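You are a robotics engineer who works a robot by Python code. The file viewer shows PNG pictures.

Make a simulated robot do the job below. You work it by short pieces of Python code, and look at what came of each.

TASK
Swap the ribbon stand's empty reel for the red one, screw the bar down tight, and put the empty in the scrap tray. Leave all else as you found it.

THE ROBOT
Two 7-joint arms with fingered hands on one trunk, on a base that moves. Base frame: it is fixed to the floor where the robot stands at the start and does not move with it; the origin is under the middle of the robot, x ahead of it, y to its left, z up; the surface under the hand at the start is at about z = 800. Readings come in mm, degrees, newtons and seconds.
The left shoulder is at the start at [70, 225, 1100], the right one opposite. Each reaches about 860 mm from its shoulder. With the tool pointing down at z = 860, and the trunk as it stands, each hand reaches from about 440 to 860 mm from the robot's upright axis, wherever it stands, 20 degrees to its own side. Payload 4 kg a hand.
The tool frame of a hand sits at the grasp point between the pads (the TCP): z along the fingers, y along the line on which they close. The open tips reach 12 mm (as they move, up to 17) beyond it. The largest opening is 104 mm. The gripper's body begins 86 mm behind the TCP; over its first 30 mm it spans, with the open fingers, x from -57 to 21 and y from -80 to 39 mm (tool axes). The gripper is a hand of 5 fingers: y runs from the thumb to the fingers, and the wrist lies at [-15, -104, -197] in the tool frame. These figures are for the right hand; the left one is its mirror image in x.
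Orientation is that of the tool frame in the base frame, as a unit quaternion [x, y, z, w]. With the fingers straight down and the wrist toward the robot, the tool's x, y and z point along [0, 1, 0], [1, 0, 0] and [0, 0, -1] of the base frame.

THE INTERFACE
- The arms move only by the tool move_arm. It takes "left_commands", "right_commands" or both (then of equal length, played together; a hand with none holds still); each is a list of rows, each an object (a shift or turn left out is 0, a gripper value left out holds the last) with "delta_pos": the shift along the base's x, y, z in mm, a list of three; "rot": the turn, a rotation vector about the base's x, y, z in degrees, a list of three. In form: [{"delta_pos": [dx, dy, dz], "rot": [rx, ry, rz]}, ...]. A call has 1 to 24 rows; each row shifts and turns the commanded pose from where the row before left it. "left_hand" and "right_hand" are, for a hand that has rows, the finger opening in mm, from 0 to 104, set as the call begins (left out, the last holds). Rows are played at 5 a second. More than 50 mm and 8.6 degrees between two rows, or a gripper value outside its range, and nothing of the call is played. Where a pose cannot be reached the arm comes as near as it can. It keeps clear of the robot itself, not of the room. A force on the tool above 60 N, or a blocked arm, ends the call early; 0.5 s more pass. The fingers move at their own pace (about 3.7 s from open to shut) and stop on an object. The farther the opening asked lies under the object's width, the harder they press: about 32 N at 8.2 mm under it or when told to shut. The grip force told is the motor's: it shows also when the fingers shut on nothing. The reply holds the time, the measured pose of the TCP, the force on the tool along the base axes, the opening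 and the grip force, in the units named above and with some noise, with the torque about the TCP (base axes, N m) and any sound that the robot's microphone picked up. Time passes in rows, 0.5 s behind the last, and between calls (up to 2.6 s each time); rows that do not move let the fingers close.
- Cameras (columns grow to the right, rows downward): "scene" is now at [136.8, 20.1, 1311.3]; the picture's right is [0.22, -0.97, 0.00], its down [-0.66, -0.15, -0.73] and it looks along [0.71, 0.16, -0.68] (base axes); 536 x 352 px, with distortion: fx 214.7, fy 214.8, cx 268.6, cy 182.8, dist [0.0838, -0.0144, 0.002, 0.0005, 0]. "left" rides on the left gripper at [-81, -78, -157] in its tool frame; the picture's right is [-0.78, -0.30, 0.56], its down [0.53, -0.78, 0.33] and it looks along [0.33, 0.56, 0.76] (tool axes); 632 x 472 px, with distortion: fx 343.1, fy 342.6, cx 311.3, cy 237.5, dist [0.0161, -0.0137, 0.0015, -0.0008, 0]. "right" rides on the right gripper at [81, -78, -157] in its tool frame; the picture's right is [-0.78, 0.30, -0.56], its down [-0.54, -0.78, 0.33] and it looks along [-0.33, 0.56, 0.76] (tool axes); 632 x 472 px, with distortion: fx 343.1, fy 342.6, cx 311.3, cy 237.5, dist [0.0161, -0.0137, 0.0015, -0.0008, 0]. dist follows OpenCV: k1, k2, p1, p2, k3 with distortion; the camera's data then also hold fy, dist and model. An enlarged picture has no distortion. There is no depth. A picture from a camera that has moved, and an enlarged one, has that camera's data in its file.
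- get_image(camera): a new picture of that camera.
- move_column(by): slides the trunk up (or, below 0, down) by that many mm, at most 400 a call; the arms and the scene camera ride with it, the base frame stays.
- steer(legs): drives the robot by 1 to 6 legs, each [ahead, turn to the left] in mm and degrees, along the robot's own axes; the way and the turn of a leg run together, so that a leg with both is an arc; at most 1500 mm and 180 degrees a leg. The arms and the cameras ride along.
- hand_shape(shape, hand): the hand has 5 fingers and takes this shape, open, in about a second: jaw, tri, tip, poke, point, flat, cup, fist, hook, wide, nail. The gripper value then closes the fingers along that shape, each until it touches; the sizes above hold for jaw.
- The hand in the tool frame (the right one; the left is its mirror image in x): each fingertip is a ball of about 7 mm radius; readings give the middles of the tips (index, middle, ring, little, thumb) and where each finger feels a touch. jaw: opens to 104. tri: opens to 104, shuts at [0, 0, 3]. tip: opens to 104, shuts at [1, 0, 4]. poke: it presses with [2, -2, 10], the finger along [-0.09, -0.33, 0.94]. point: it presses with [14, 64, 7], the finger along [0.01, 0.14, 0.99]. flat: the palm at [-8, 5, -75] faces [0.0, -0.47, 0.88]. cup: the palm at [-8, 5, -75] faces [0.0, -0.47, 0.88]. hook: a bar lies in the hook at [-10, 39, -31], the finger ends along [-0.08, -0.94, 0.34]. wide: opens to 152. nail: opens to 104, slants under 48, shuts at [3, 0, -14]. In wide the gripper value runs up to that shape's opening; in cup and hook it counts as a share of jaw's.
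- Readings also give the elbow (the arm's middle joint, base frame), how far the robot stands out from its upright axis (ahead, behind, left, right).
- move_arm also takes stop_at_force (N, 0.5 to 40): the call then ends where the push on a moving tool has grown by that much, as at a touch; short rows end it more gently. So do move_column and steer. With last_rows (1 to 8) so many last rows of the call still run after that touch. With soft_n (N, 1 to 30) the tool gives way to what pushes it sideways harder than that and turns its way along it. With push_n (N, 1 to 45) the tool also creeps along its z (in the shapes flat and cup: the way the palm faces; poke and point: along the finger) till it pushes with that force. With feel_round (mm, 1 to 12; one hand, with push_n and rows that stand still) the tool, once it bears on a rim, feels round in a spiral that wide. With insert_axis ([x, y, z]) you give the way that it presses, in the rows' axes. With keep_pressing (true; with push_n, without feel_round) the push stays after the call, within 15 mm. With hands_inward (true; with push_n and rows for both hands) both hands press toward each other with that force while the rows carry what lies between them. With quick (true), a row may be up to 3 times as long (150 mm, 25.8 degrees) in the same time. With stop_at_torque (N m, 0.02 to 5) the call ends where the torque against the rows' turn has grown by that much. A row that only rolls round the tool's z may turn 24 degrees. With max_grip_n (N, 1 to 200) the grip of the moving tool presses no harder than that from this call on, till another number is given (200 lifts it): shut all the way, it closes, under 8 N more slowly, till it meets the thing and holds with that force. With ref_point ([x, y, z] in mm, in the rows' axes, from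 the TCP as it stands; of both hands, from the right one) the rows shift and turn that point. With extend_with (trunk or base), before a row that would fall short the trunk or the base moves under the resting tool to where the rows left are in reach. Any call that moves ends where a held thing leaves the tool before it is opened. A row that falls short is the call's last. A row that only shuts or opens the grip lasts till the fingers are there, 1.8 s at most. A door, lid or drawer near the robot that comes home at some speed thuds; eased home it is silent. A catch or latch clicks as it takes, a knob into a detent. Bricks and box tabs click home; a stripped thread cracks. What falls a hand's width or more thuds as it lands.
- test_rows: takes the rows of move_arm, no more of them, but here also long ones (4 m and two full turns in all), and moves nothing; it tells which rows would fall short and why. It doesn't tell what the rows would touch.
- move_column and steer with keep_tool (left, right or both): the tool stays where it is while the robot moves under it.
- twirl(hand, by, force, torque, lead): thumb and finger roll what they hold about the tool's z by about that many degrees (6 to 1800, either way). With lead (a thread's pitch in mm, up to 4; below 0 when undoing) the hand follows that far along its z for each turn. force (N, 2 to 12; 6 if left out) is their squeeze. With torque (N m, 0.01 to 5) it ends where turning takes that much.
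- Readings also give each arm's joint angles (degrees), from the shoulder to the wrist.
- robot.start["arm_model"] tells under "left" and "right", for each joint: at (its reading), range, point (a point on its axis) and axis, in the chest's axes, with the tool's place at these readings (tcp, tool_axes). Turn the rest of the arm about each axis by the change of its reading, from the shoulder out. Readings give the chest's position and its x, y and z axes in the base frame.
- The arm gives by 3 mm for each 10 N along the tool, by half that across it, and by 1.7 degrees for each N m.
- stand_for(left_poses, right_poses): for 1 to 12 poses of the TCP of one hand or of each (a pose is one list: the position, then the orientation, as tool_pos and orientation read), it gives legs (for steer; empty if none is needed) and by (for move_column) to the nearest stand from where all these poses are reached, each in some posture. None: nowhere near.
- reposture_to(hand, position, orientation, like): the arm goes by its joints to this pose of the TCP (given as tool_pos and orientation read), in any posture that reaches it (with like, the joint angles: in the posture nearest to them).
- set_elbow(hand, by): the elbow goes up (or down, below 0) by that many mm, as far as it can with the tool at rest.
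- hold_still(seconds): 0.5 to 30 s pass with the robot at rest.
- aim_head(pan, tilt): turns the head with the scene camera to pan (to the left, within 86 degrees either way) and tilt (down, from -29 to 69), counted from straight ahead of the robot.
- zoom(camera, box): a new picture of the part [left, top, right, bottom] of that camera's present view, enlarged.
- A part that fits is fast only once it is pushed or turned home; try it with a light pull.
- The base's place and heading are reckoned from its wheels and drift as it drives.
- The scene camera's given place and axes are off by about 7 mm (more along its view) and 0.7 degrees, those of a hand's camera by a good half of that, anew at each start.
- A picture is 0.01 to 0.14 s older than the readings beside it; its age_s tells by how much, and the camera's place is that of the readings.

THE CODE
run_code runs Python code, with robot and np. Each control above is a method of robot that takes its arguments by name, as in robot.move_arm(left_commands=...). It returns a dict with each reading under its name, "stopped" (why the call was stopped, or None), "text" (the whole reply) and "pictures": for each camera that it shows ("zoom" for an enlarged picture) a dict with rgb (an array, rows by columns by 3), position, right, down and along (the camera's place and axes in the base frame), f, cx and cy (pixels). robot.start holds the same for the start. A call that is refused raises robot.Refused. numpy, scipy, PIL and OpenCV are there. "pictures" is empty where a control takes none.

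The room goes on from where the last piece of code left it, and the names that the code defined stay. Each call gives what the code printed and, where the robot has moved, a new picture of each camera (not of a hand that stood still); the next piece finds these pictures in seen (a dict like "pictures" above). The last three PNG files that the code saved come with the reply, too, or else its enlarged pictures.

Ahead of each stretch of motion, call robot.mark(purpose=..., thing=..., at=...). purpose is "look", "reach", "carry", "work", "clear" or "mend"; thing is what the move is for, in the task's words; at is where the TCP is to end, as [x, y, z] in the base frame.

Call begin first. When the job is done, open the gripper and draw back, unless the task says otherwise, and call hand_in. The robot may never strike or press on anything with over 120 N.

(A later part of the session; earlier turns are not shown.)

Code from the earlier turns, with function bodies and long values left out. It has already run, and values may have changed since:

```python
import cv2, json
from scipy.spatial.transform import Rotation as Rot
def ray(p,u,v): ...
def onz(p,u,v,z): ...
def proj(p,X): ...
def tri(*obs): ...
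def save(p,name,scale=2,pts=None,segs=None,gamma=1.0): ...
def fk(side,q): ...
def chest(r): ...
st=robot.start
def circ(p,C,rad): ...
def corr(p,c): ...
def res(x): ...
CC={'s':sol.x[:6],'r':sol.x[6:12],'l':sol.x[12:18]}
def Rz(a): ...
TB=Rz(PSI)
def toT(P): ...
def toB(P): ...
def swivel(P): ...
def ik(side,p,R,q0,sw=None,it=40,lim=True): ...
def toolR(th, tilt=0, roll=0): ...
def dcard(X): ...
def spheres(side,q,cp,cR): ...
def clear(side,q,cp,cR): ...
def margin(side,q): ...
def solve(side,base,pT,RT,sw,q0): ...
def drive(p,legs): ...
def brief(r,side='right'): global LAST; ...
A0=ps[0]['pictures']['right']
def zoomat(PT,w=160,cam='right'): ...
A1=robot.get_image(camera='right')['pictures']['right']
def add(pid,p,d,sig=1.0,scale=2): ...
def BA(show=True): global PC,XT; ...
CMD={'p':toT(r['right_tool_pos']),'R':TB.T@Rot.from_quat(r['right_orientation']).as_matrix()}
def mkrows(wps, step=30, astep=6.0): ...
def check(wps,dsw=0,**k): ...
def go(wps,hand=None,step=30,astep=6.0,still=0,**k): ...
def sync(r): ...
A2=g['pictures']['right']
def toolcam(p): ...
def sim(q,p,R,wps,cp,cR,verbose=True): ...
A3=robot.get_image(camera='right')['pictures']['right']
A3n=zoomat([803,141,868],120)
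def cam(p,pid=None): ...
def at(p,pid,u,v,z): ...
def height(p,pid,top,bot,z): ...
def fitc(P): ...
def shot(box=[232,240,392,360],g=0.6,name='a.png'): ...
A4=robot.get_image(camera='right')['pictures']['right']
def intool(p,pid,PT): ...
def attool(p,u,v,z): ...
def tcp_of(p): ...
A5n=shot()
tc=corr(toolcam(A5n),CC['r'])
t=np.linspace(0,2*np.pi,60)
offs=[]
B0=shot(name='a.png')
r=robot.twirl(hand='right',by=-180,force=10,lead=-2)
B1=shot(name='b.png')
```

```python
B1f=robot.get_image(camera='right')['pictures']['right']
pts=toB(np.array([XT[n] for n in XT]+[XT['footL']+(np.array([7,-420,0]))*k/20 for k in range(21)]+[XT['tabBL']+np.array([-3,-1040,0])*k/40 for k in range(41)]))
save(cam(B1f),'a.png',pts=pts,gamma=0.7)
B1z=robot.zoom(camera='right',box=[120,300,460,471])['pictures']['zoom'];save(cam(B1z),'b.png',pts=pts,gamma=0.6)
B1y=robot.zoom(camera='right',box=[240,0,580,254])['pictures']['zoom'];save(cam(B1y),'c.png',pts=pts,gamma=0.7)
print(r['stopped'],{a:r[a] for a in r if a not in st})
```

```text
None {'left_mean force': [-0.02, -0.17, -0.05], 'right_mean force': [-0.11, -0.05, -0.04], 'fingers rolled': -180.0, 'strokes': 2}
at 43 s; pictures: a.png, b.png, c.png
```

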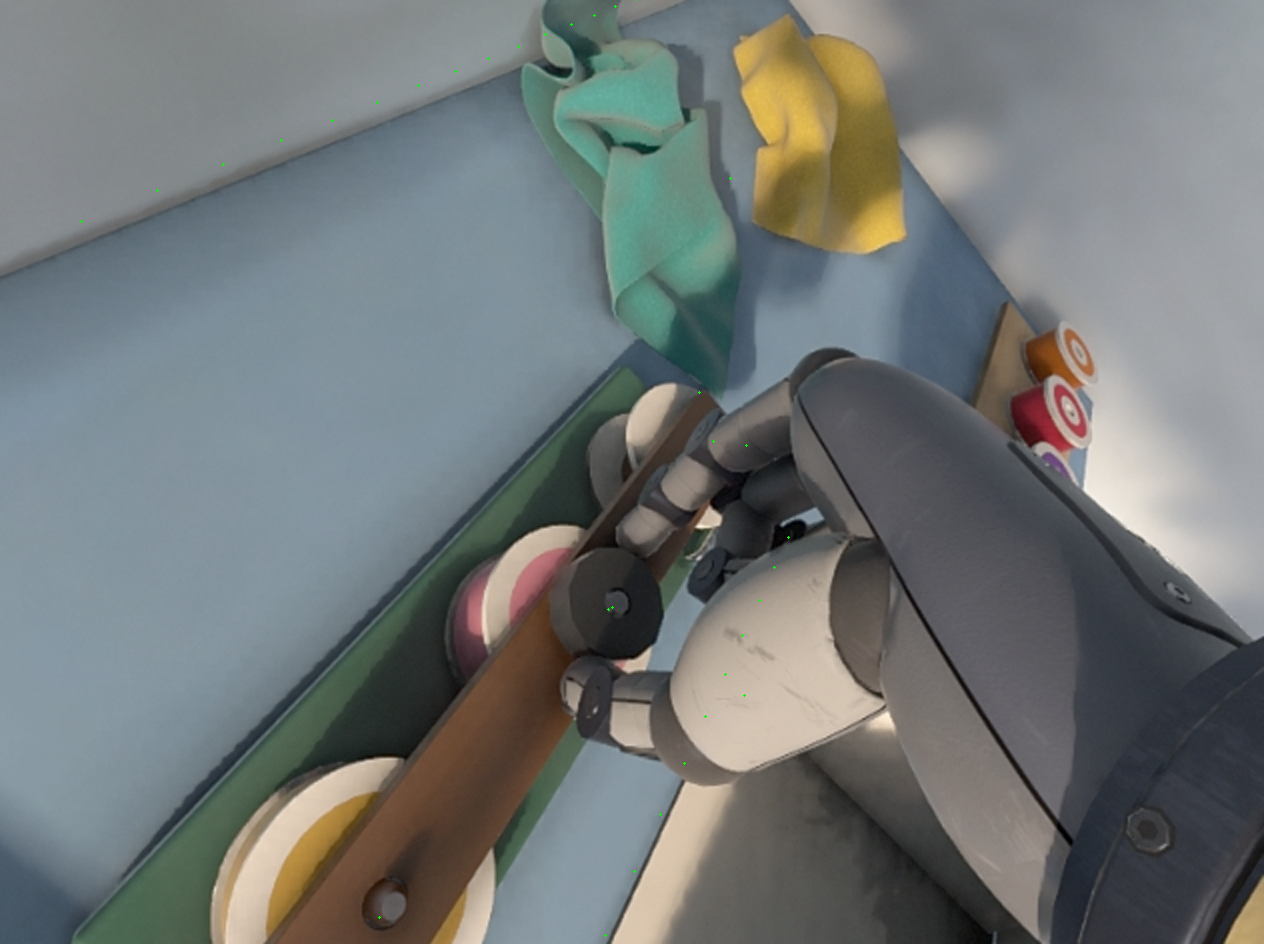

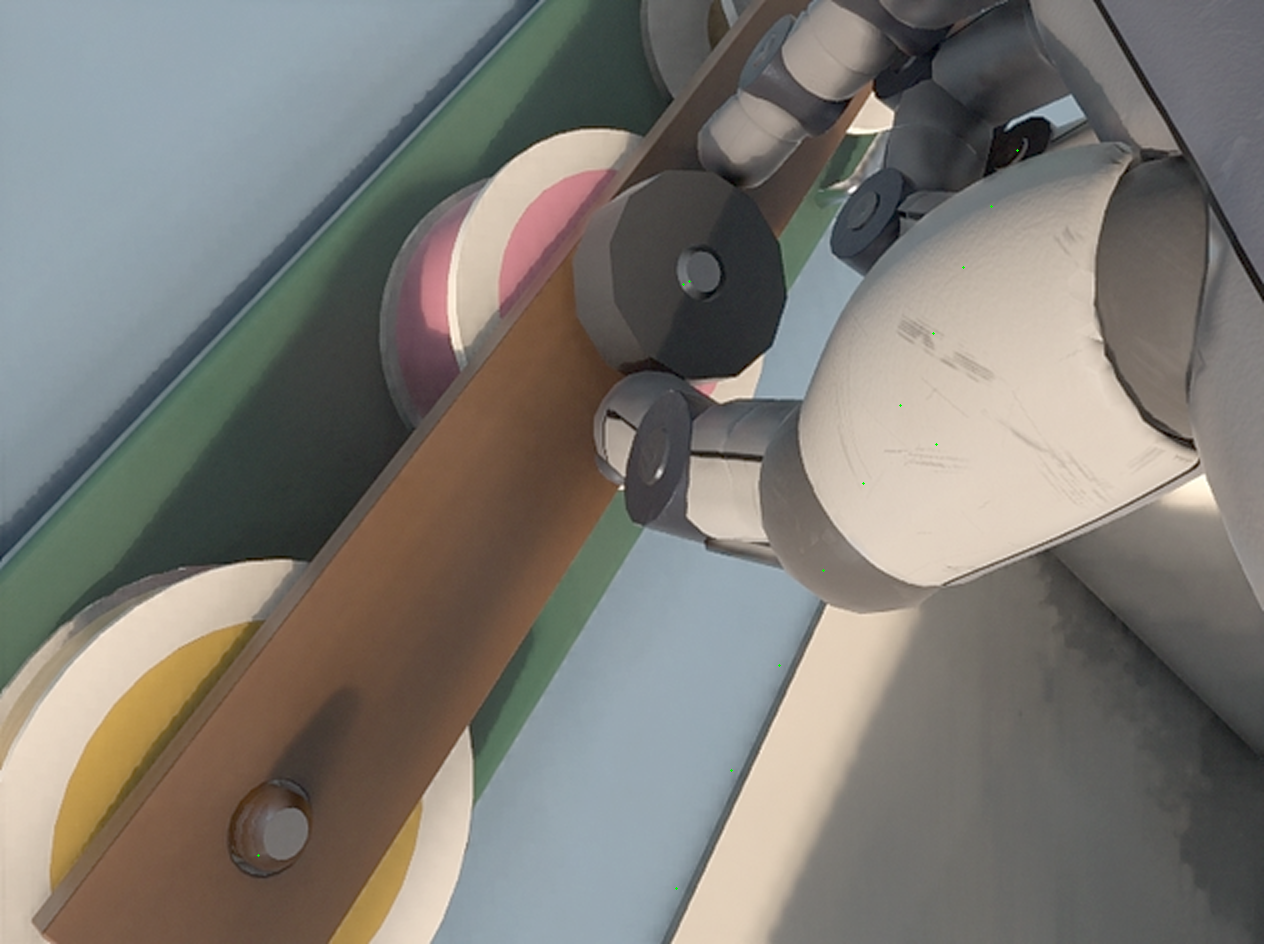

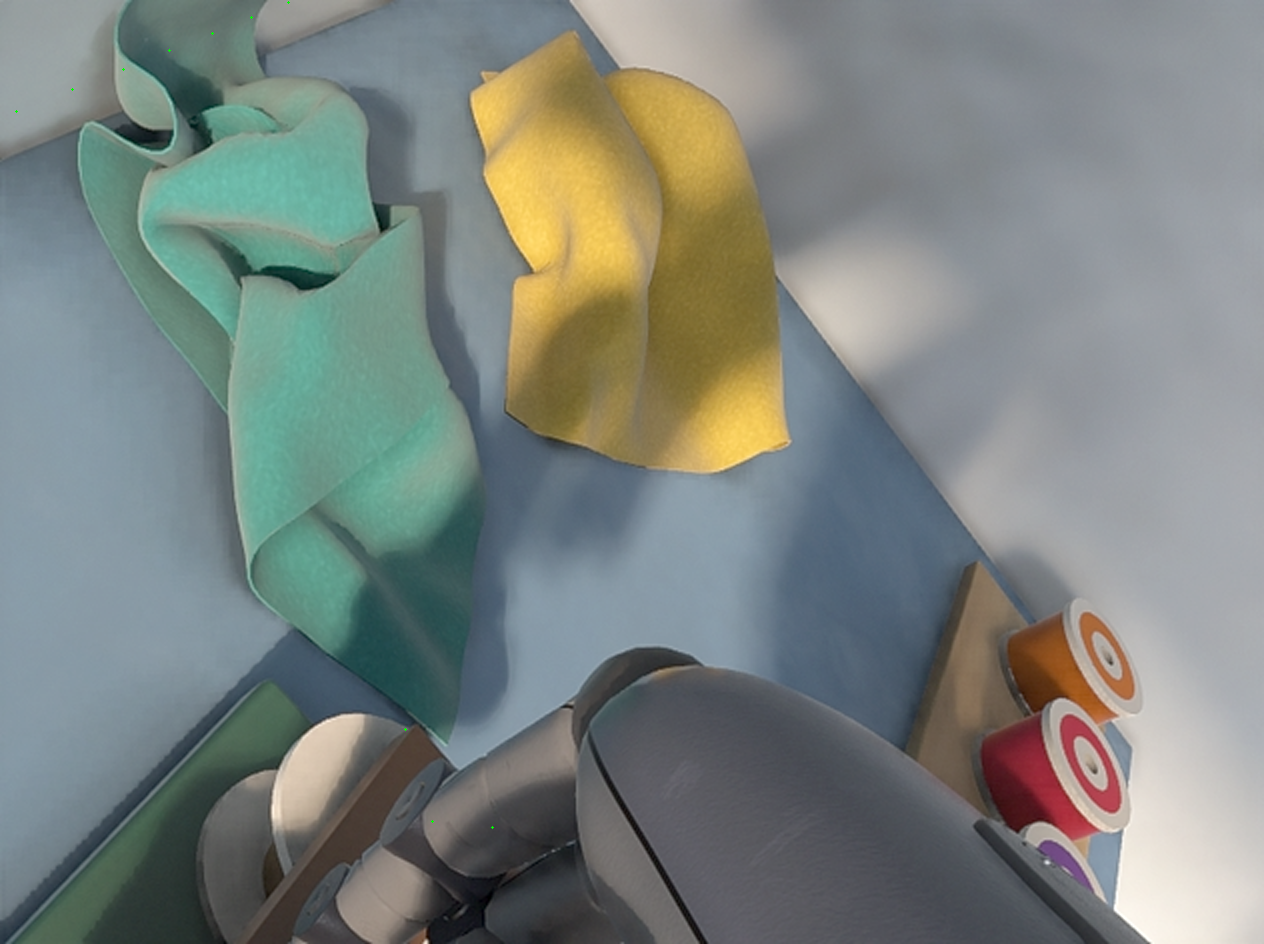

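```python
add('B1',B1,{'pinM':(612.5,481)},1.0);add('B0',B0,{'pinM':(633,478.5),'nutC':(621.5,482)},1.0)
add('B1',B1z,{'pinL':(285,833),'barFL':(46,932)},0.8)
add('B1',B1y,{'barFR':(424,727)},1.5)
BA();print({k:v.round(2) for k,v in PC.items()})
print(intool(B0,'B0',XT['pinM']),intool(B1,'B1',XT['pinM']))
print('bar thick',height(B1z,'B1',(46,932),(31,923),XT['barFL'][2]))
for z in (844,847,850): print(z,fitc([at(A3n,'A3',u,v,z) for u,v in [(470,87),(645,134),(220,190),(93,520),(852,520),(490,914)]]),fitc([at(B1,'B1',u,v,z) for u,v in [(395,178),(487,195),(210,243),(90,520),(118,650),(740,660),(718,745)]]))
print('red',at(B1y,'B1',1091,765,840),'edge',at(B1f,'B1',0,277,799),at(B1f,'B1',500,73,799))
cp,cR=chest(r);cpT=toT(cp);cRT=TB.T@cR
sim(r['right_joint angles'],[799,137,871],toolR(284),[(str(t),[800,139,871],toolR(t)) for t in (254,224,194,164,134,104,164,224,284,194,104)],cpT,cRT)
```

```text
cam [-1.69 -0.6  -3.01 -0.08  0.04  0.19] sd [0.68 0.61 1.1  0.12 0.15 0.18] rms 0.49 max 2.0
TL [ 667.8  417.9 1064. ] [2.2 3.5 2.5]
barFL [814.7 243.  856.7] [0.5 0.5 1.2]
barFR [811.3  34.6 856.8] [0.6 0.5 1.2]
barNL [787.2 243.8 856.7] [0.6 0.6 1.3]
barNR [783.6  35.  856.7] [0.6 0.5 1.3]
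baseFL [840.8 263.1 814.1] [0.7 0.9 1.7]
baseNL [762.4 263.4 814.2] [0.7 0.9 1.7]
footL [709.1 419.  803. ] [1.1 1.2 1.6]
nutC [799.5 139.4 870.8] [0.3 0.6 1.3]
pinL [800.9 223.9 862.2] [0.5 0.5 1.2]
pinM [799.4 139.2 872.4] [0.3 0.4 1.1]
pinR [798.   54.5 862.2] [0.5 0.4 1.3]
strutL [699.  334.1 803. ] [1.  1.1 1.6]
strutR [701.6  83.2 803. ] [0.6 0.6 1.6]
tabBL [988.8 599.1 801.1] [2.  1.9 2.3]
{'3': array([ 0.09,  0.08, -0.05, -0.06,  0.04, -0.06]), 'A0': array([-0.02,  0.24, -0.29, -0.11,  0.04,  0.02]), 'A1': array([-0.24, -0.7 ,  0.13,  0.11, -0.01,  0.2 ]), 'A2': array([-0.28, -0.18,  0.16, -0.  , -0.06,  0.04]), 'A3': array([ 0.07,  0.73, -0.16,  0.02, -0.04, -0.13]), 'A4': array([ 0.29,  0.23,  0.12, -0.05,  0.04, -0.02]), 'B0': array([ 0.03, -0.37,  0.06,  0.05,  0.  , -0.  ]), 'B1': array([-0.04,  0.03, -0.11,  0.01, -0.02, -0.01])}
[ 1.4 -2.  -4.2] [ 1.6 -1.9 -2.1]
bar thick (np.float64(6.9), array([ 4.8, -3.8]))
844 (array([800.1, 141.2,  29.5]), np.float64(0.06)) (array([797.8, 136.5,  29.5]), np.float64(0.45))
847 (array([799.7, 139.9,  29.1]), np.float64(0.06)) (array([798.8, 138.1,  29. ]), np.float64(0.44))
850 (array([799.3, 138.6,  28.8]), np.float64(0.06)) (array([799.8, 139.7,  28.6]), np.float64(0.43))
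red [ 570.28901921 -273.04696554  840.        ] edge [983.72008201 161.98240893 799.        ] [979.95497537 -76.01827788 799.        ]
   254 [  53.   53.  -79.   74. -110.  103.   -5.] sw 87 (38, 'fore-card') marg 12 e 0
   224 [ 52.  51. -72.  62. -97. 104.  12.] sw 90 (41, 'cam-back') marg 11 e 0
   194 [ 48.  52. -65.  56. -86. 100.  31.] sw 92 (37, 'wrist-back') marg 11 e 0
   164 [ 42.  58. -59.  58. -74.  90.  52.] sw 91 (29, 'wrist-back') marg 16 e 0
   134 [ 32.  66. -53.  67. -63.  71.  74.] sw 85 (31, 'wrist-back') marg 27 e 0
   104 [ 22.  74. -52.  80. -57.  45.  97.] sw 75 (41, 'cam-card') marg 46 e 0
   164 [ 41.  58. -58.  58. -74.  90.  52.] sw 91 (30, 'wrist-back') marg 25 e 0
   224 [ 51.  51. -72.  62. -98. 104.  12.] sw 90 (29, 'wrist-back') marg 11 e 0
   284 [  54.   57.  -86.   87. -123.   98.  -21.] sw 83 (35, 'fore-card') marg 11 e 0
   194 [ 48.  52. -65.  56. -86. 100.  31.] sw 93 (37, 'wrist-back') marg 11 e 0
   104 [ 21.  74. -52.  80. -57.  45.  97.] sw 76 (29, 'wrist-back') marg 15 e 0
at 43 s; pictures: none, as the robot has not moved
```

```python
sync(r)
AX=np.array([800.7,138.7]);OFF=np.array([2.0,-1.7,0])
def npose(th,z):
    R=toolR(th);return (np.r_[AX,z]-R@OFF,R,100)
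def arc(t0,t1,z0,z1,n): return [npose(t0+(t1-t0)*k/n,z0+(z1-z0)*k/n) for k in range(1,n+1)]
robot.mark(purpose="work",thing="nut on the bar (unscrew)",at=toB([802,141,870]).tolist())
r=go([npose(283,871.5)]+arc(283,104.5,871.5,871,10),hand=42,astep=24)
B2=shot(name='a.png');print(tcp_of(B2),r['right_fingertips'])
B2f=robot.get_image(camera='right')['pictures']['right'];save(cam(B2f),'b.png',pts=toB(np.array(list(XT.values()))))
```

```text
t 45.8 stop None | T [801.2 139.  870.5] th 104.6 z [-0.006  0.002 -1.   ] | F [-0.2  0.5  0.9] M [ 0.02 -0.02 -0.02] w 40.4 g 0.0
   q [ 21.7  73.4 -51.3  79.  -57.4  46.3  96.4] sw 77 clr (45, 'cam-card') chest [ 182.   141.7 1325.2]
   cmd [802.2 140.8 871. ] {"right joints allow a turn about the tool's z of": [30.0, -310.0]}
(array([800.2, 141.3, 871. ]), array([-0.005,  0.002, -1.   ])) [[0.4, 27.7, 4.2], [-8.8, -4.3, -46.5], [-25.3, -7.8, -55.2], [-35.5, -8.2, -62.2], [-0.9, -28.0, 3.0]]
at 46 s; pictures: scene, right, a.png, b.png
```

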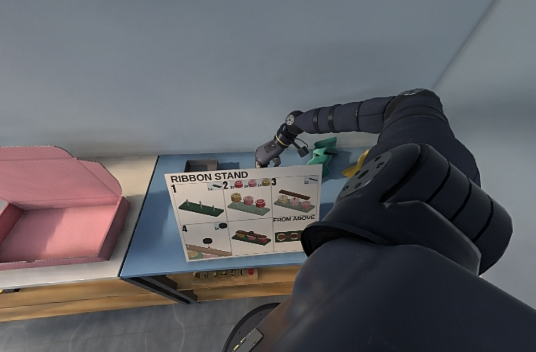

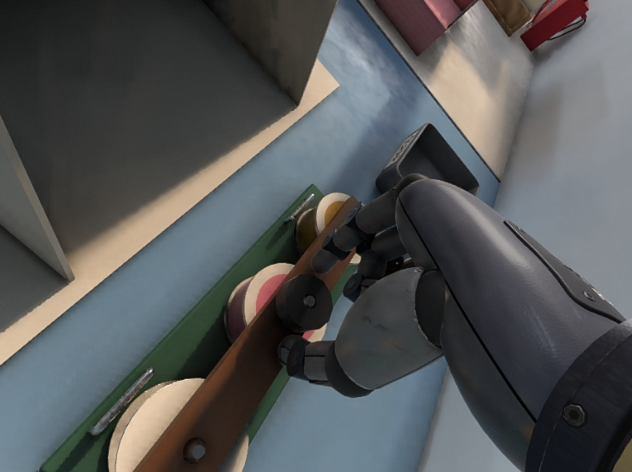

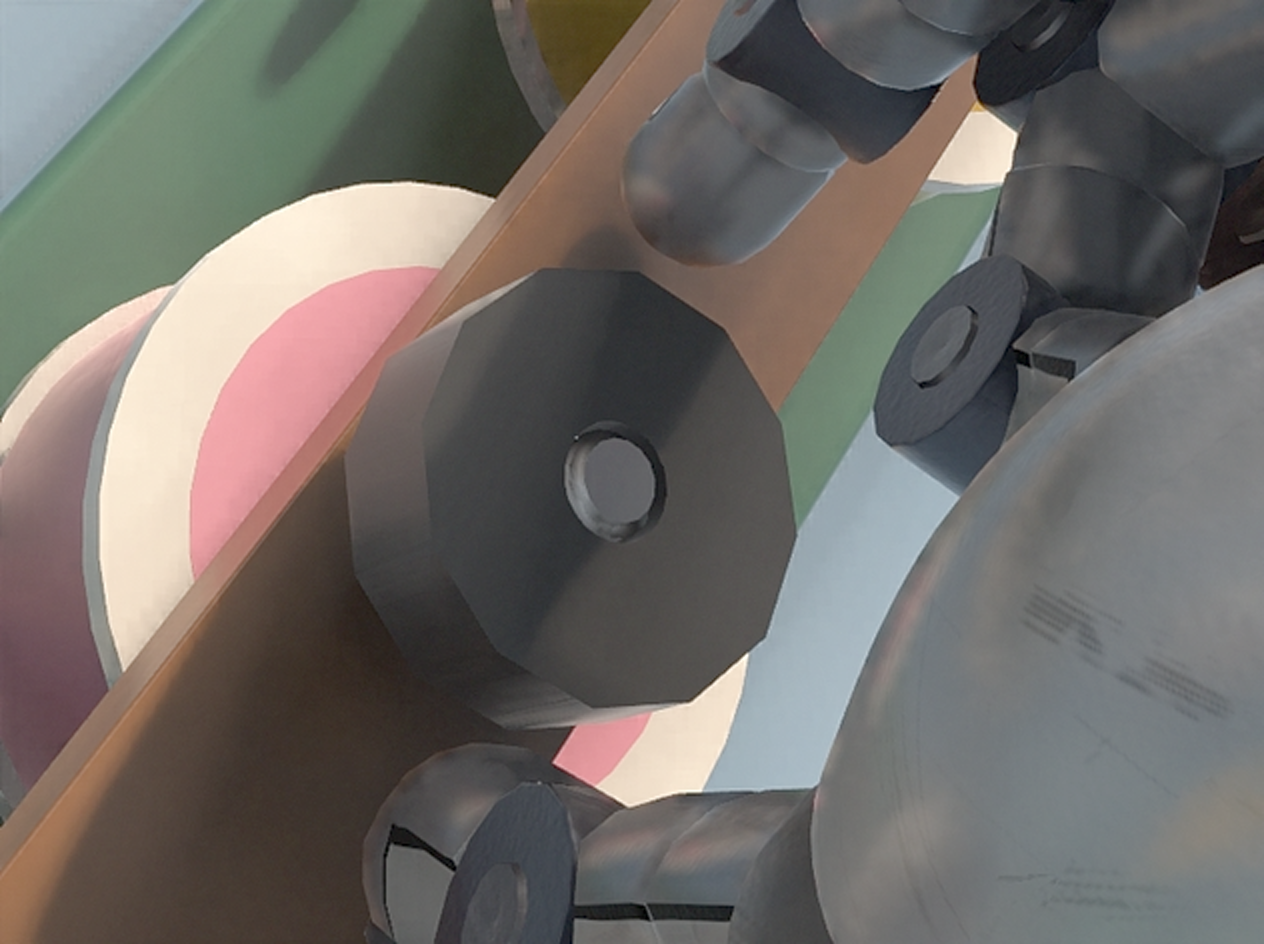

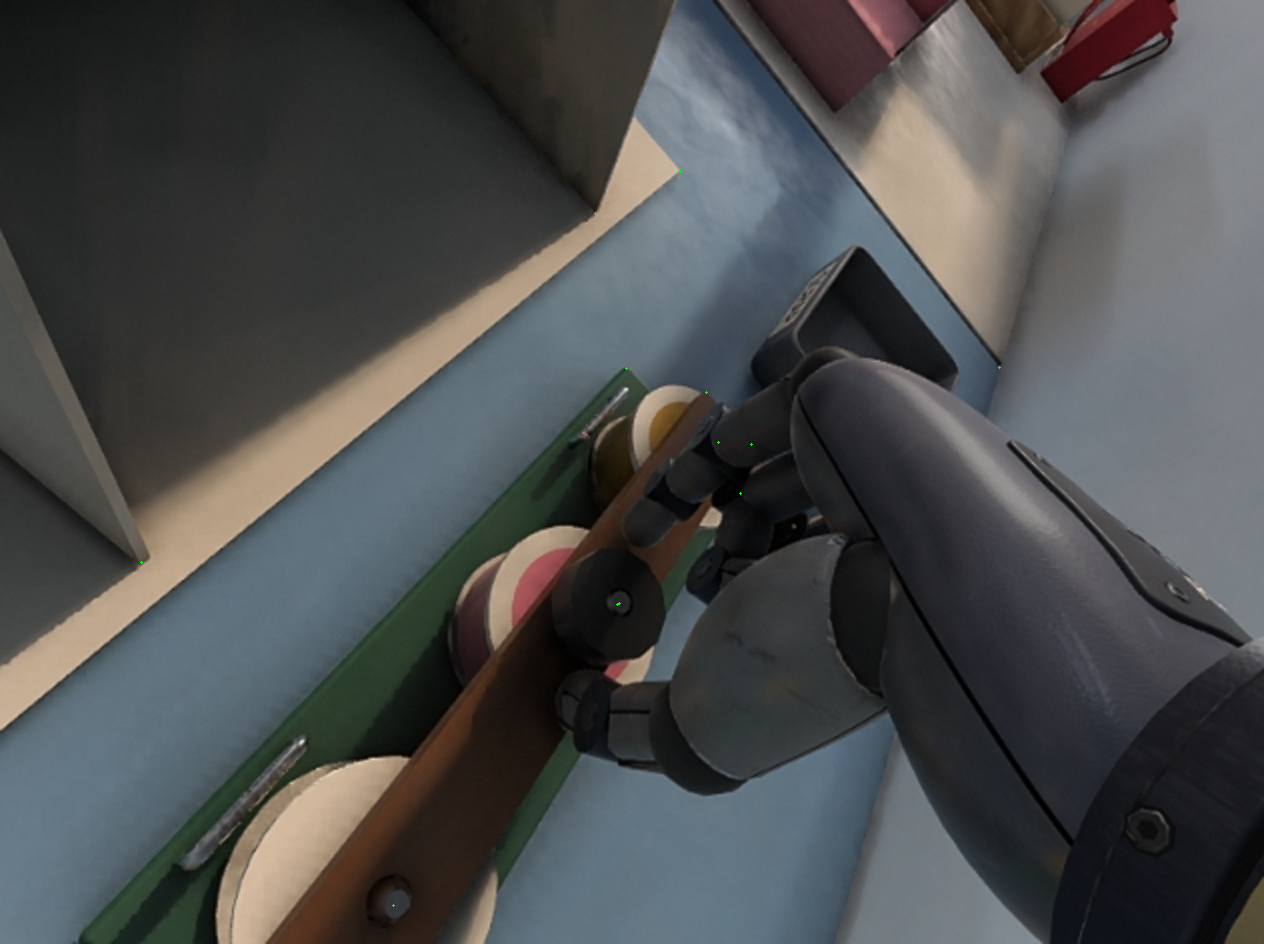

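```python
r=go([],hand=0,still=3,max_grip_n=8);print(r['right_fingertips'])
B3=shot(name='a.png');print(tcp_of(B3))
r=go(arc(104.5,284.5,871,872,12),astep=24);print(r['right_fingertips'])
B4=shot(name='b.png');print(tcp_of(B4))
```

```text
t 47.7 stop None | T [800.9 138.6 870.1] th 104.9 z [-0.004  0.002 -1.   ] | F [ 0.5 -0.3 -0.4] M [0. 0. 0.] w 25.7 g 8.0
   q [ 21.6  73.4 -51.2  79.  -57.3  46.4  96.1] sw 77 clr (45, 'cam-card') chest [ 181.9  141.3 1325.2]
   cmd [802.2 140.8 871. ] {'left_mean force': [-0.07, 0.09, 0.05], 'right_mean force': [0.18, -0.21, 0.13], 'right_touch': [[-0.2, 14.2, 3.9], None, None, None, [0.0, -15.8, 2.8]], "right joints allow a turn about the tool's z of": [30.0, -310.0]}
[[-0.5, 18.8, 3.8], [-8.0, -3.1, -56.2], [-23.6, -6.9, -63.2], [-36.2, -7.0, -68.5], [-0.3, -21.5, 2.9]]
(array([800.7, 141.8, 869.3]), array([-0.006,  0.002, -1.   ]))
t 50.7 stop None | T [799.4 137.4 870.5] th 284.9 z [ 0.002 -0.008 -1.   ] | F [ 0.8  1.5 -2.6] M [-0.05  0.02 -0.03] w 25.7 g 8.1
   q [  53.6   57.2  -85.2   88.2 -124.5   98.6  -21.6] sw 83 clr (31, 'fore-card') chest [ 182.1  142.2 1324.1]
   cmd [799.2 136.6 872. ] {'right_touch': [[-0.3, 12.9, 3.6], None, None, None, [1.9, -17.4, 2.4]], "right joints allow a turn about the tool's z of": [210.0, -80.0]}
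[[-0.5, 18.8, 3.8], [-8.2, -2.0, -58.5], [-24.6, -4.8, -64.7], [-37.0, -5.1, -71.5], [0.9, -22.7, 3.0]]
(array([799. , 137.2, 870.5]), array([ 0.002, -0.006, -1.   ]))
at 51 s; pictures: scene, right, a.png, b.png
```

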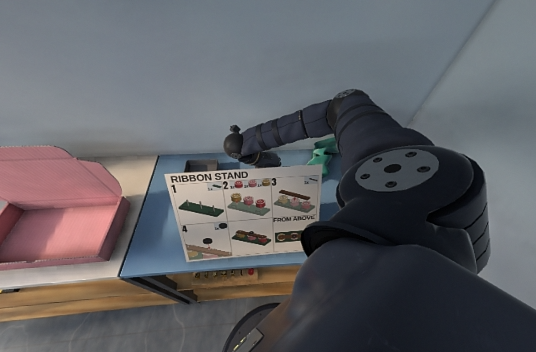

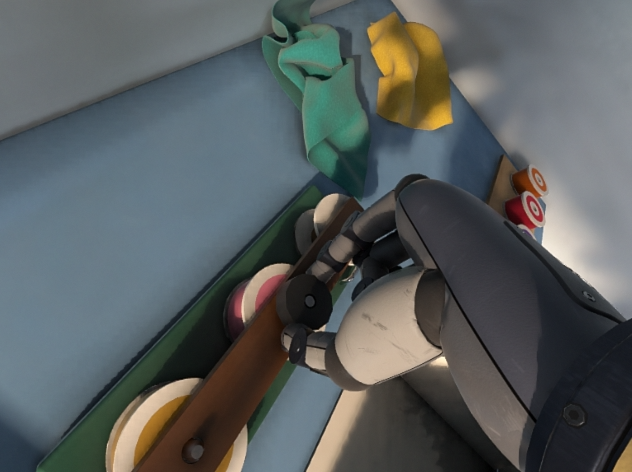

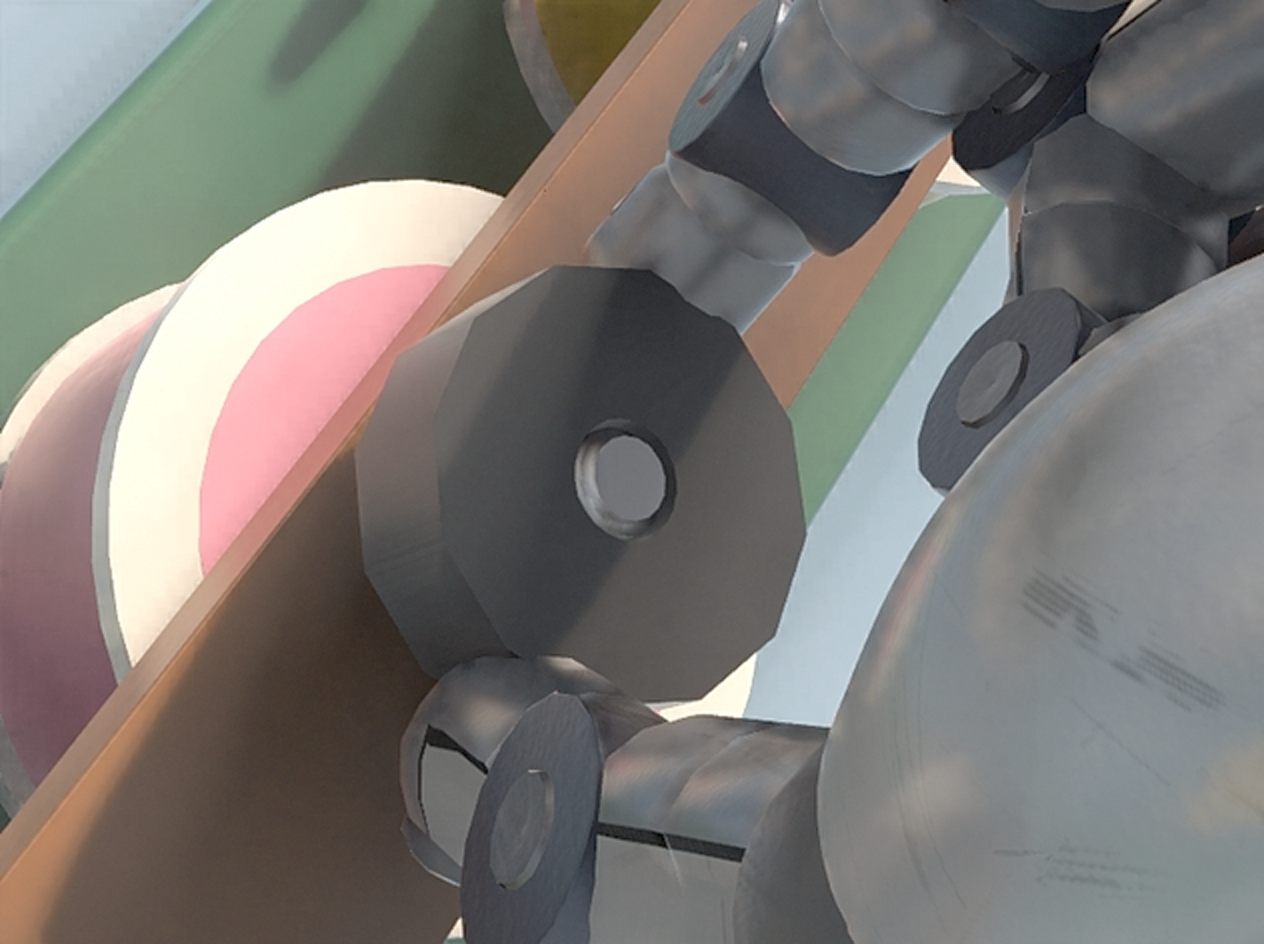

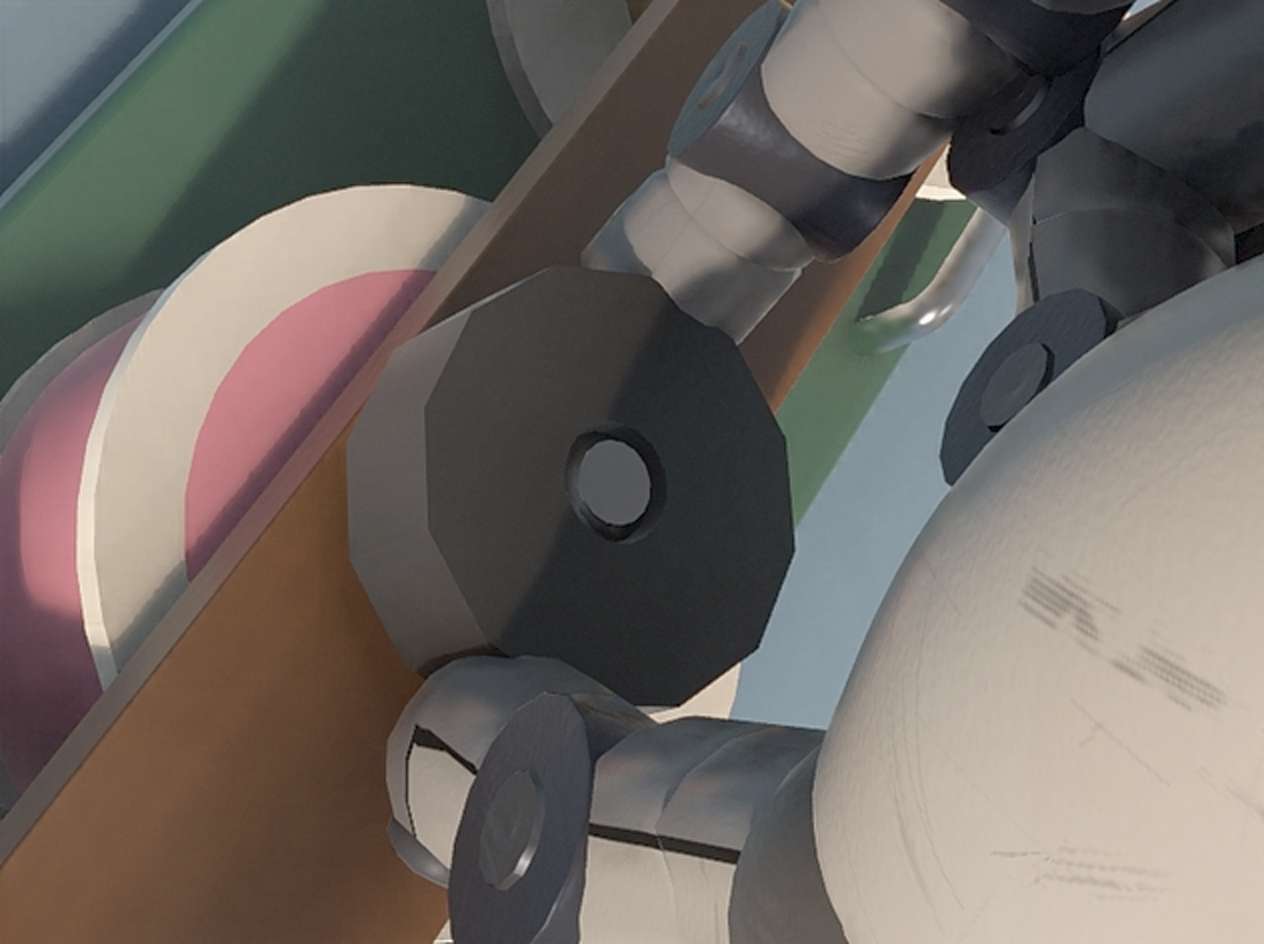

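```python
NS=2;ZC=872.0
def undo(nmax):
    global NS,ZC,r
    for i in range(nmax):
        r=robot.move_arm(right_commands=[{'delta_pos':[0,0,0]}]+mkrows(arc(284.5,104.5,ZC,ZC-0.4,10),30,24)[0],right_hand=42)
        CMD['p'],CMD['R']=npose(104.5,ZC-0.4)[:2]
        if r['stopped']: brief(r);return
        r=robot.move_arm(right_commands=[{'delta_pos':[0,0,0]}]+mkrows(arc(104.5,284.5,ZC-0.4,ZC+0.77,10),30,24)[0]+[{'delta_pos':[0,0,0]}]*2,right_hand=0,max_grip_n=8)
        ZC+=0.77;NS+=1;CMD['p'],CMD['R']=npose(284.5,ZC)[:2]
        brief(r);print(NS,round(ZC,1),{a:r[a] for a in r if a not in st and 'left' not in a})
        p=shot(name='s%d.png'%(NS%3));print(tcp_of(p))
        if r['stopped'] or r['right_mean force'][2]>-0.6: return
undo(3)
```

```text
t 58.5 stop None | T [798.2 137.6 872. ] th 284.7 z [ 0.004 -0.01  -1.   ] | F [ 4.8 -0.1 -2.1] M [-0.   -0.01 -0.04] w 24.5 g 8.0
   q [  52.9   57.   -83.9   88.1 -124.9   99.5  -21.6] sw 84 clr (32, 'fore-card') chest [ 182.6  142.3 1325.2]
3 872.8 {'right_mean force': [4.51, 1.17, -1.55], 'right_touch': [[-0.2, 13.6, 4.2], None, None, None, [0.4, -15.9, 3.4]], "right joints allow a turn about the tool's z of": [210.0, -80.0]}
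(array([800. , 137.9, 872.2]), array([ 0.005, -0.011, -1.   ]))
t 66.5 stop None | T [798.5 136.8 872.7] th 284.6 z [ 0.002 -0.006 -1.   ] | F [3.8 0.5 0. ] M [-0.02  0.02 -0.07] w 25.6 g 8.3
   q [  52.2   57.2  -82.8   88.3 -125.2   99.6  -22. ] sw 85 clr (32, 'fore-card') chest [ 182.4  141.9 1324.9]
4 873.5 {'right_mean force': [2.93, 1.05, 0.1], 'right_touch': [[1.1, 13.2, 4.3], None, None, None, [0.9, -16.9, 1.9]], "right joints allow a turn about the tool's z of": [210.0, -80.0]}
(array([797.9, 137.7, 873.1]), array([ 0.003, -0.008, -1.   ]))
at 66 s; pictures: scene, s0.png, s1.png
```

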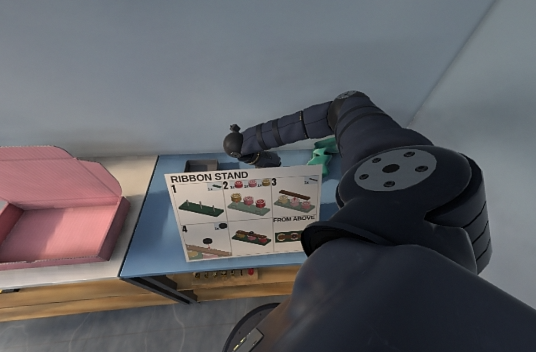

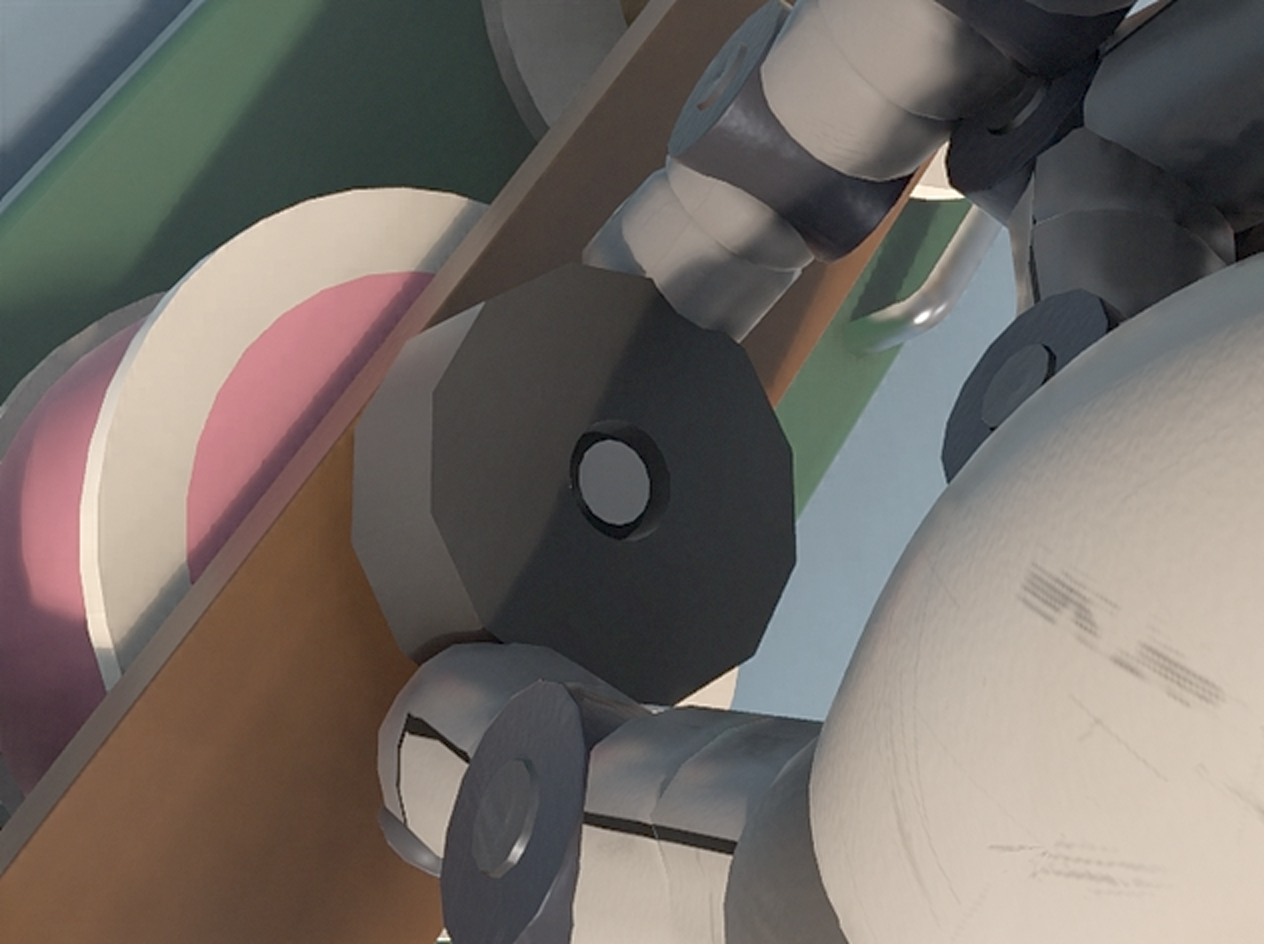

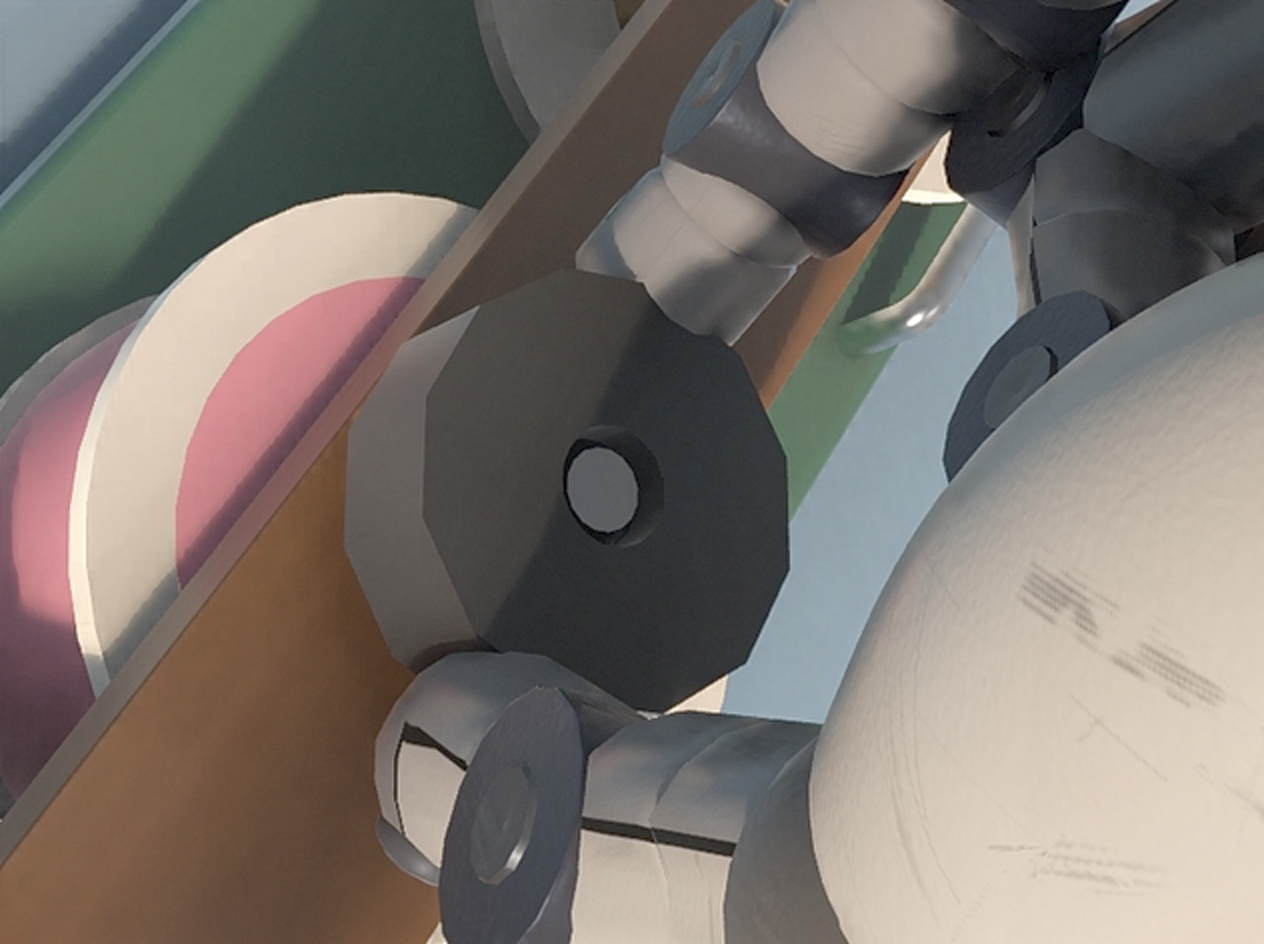

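```python
r=go([(CMD['p']+[0.5,0,2.0],None,1)],still=2)
p=shot();print(tcp_of(p))
```

```text
t 67.5 stop None | T [799.4 136.7 872.7] th 284.6 z [ 0.002 -0.006 -1.   ] | F [ 2.8  2.5 -3.3] M [ 0.01  0.01 -0.05] w 26.0 g 7.8
   q [  52.3   57.3  -82.8   88.3 -125.1   99.6  -22.1] sw 85 clr (33, 'fore-card') chest [ 182.5  141.8 1324.8]
   cmd [799.7 136.6 875.5] {'left_mean force': [-0.01, 0.12, -0.28], 'right_mean force': [1.67, 2.41, -3.39], 'right_touch': [[1.1, 12.6, 4.2], None, None, None, [0.0, -16.8, 3.9]], "right joints allow a turn about the tool's z of": [210.0, -130.0]}
(array([798.6, 136.9, 874.3]), array([ 0.002, -0.007, -1.   ]))
at 68 s; pictures: scene, a.png
```

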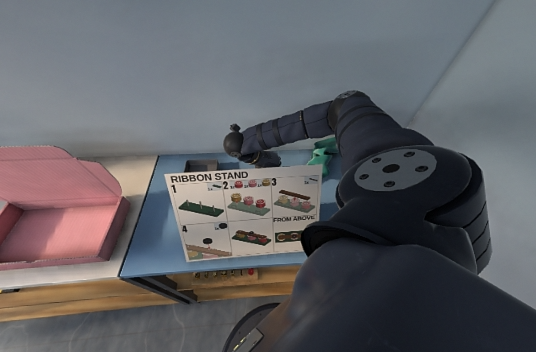

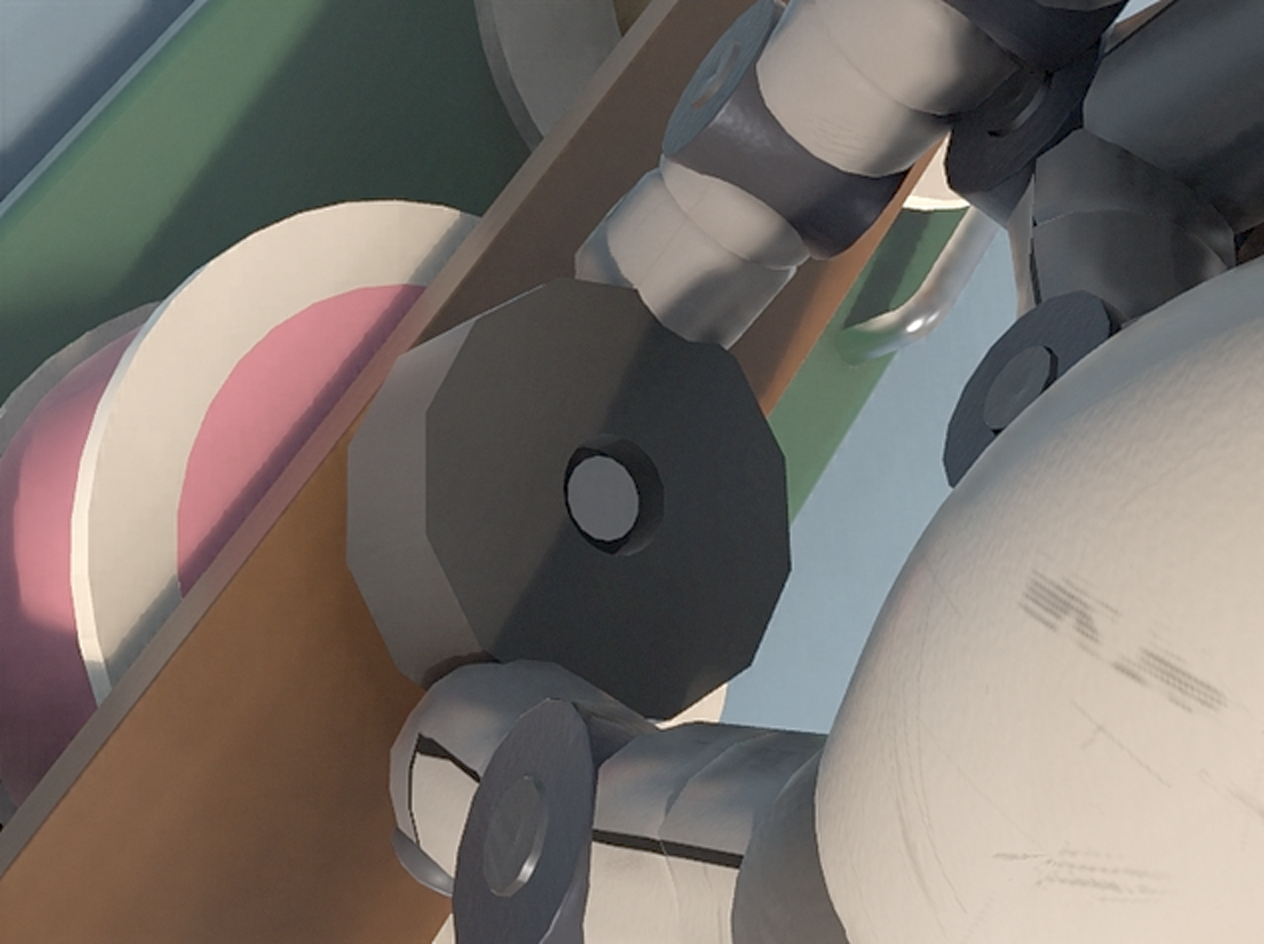

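```python
AX=np.array([801.0,138.9])
Z0={'delta_pos':[0,0,0]}
def undo(nmax):
    global NS,ZC,r
    for i in range(nmax):
        zg=ZC-0.9
        r=robot.move_arm(right_commands=[Z0]+mkrows(arc(284.5,104.5,CMD['p'][2],zg,9),30,24)[0],right_hand=40)
        CMD['p'],CMD['R']=npose(104.5,zg)[:2]
        if r['stopped']: brief(r);return
        r=robot.move_arm(right_commands=[Z0]+mkrows(arc(104.5,244.5,zg,zg+1.2,7)+arc(244.5,284.5,zg+1.2,zg+3.3,3),30,24)[0]+[Z0]*2,right_hand=0,max_grip_n=8)
        ZC+=0.76;NS+=1;CMD['p'],CMD['R']=npose(284.5,zg+3.3)[:2]
        brief(r);print(NS,round(ZC,1),{a:r[a] for a in r if a not in st and 'left' not in a})
        p=shot(name='s%d.png'%(NS%2));print(tcp_of(p))
        if r['stopped'] or r['right_mean force'][2]>-1.0: return
robot.mark(purpose="work",thing="nut on the bar (unscrew)",at=toB([800,138,878]).tolist())
undo(3)
```

```text
t 75.2 stop None | T [799.1 137.8 874.5] th 284.6 z [-0.    -0.008 -1.   ] | F [ 1.5 -0.2 -4.3] M [-0.   -0.03 -0.02] w 23.2 g 8.5
   q [  52.    57.2  -82.1   88.4 -125.3  100.1  -22.3] sw 85 clr (32, 'fore-card') chest [ 181.6  142.8 1323.6]
5 874.3 {'right_mean force': [2.12, 0.76, -3.56], 'right_touch': [[0.4, 12.7, 3.6], None, None, None, [1.3, -15.8, 3.5]], "right joints allow a turn about the tool's z of": [210.0, -130.0]}
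(array([797.8, 138.4, 872.8]), array([-0.   , -0.006, -1.   ]))
t 82.8 stop None | T [798.6 136.1 873.8] th 284.4 z [-0.    -0.002 -1.   ] | F [ 1.8 -0.7 -3.5] M [ 0.03 -0.02 -0.04] w 23.8 g 7.7
   q [  51.5   57.6  -81.4   88.7 -125.5  100.   -22.5] sw 85 clr (34, 'fore-card') chest [ 182.2  142.  1324.3]
6 875.1 {'right_mean force': [1.87, 0.57, -2.4], 'right_touch': [[1.2, 12.5, 4.7], None, None, None, [1.5, -17.1, 2.8]], "right joints allow a turn about the tool's z of": [210.0, -130.0]}
(array([799.3, 136.6, 874.8]), array([-0.   , -0.001, -1.   ]))
t 89.6 stop None | T [798.6 136.4 874.5] th 284.6 z [-0.002 -0.006 -1.   ] | F [ 2.1 -0.4 -3. ] M [-0.01  0.   -0.04] w 23.5 g 8.2
   q [  51.3   57.3  -81.    88.6 -125.6  100.5  -22.5] sw 86 clr (33, 'fore-card') chest [ 181.8  141.  1324. ]
7 875.8 {'right_mean force': [2.47, 0.46, -2.28], 'right_touch': [[0.3, 13.0, 3.7], None, None, None, [0.6, -17.8, 2.8]], "right joints allow a turn about the tool's z of": [210.0, -130.0]}
(array([798.8, 138. , 874.8]), array([-0.002, -0.007, -1.   ]))
at 90 s; pictures: scene, right, s0.png, s1.png
```

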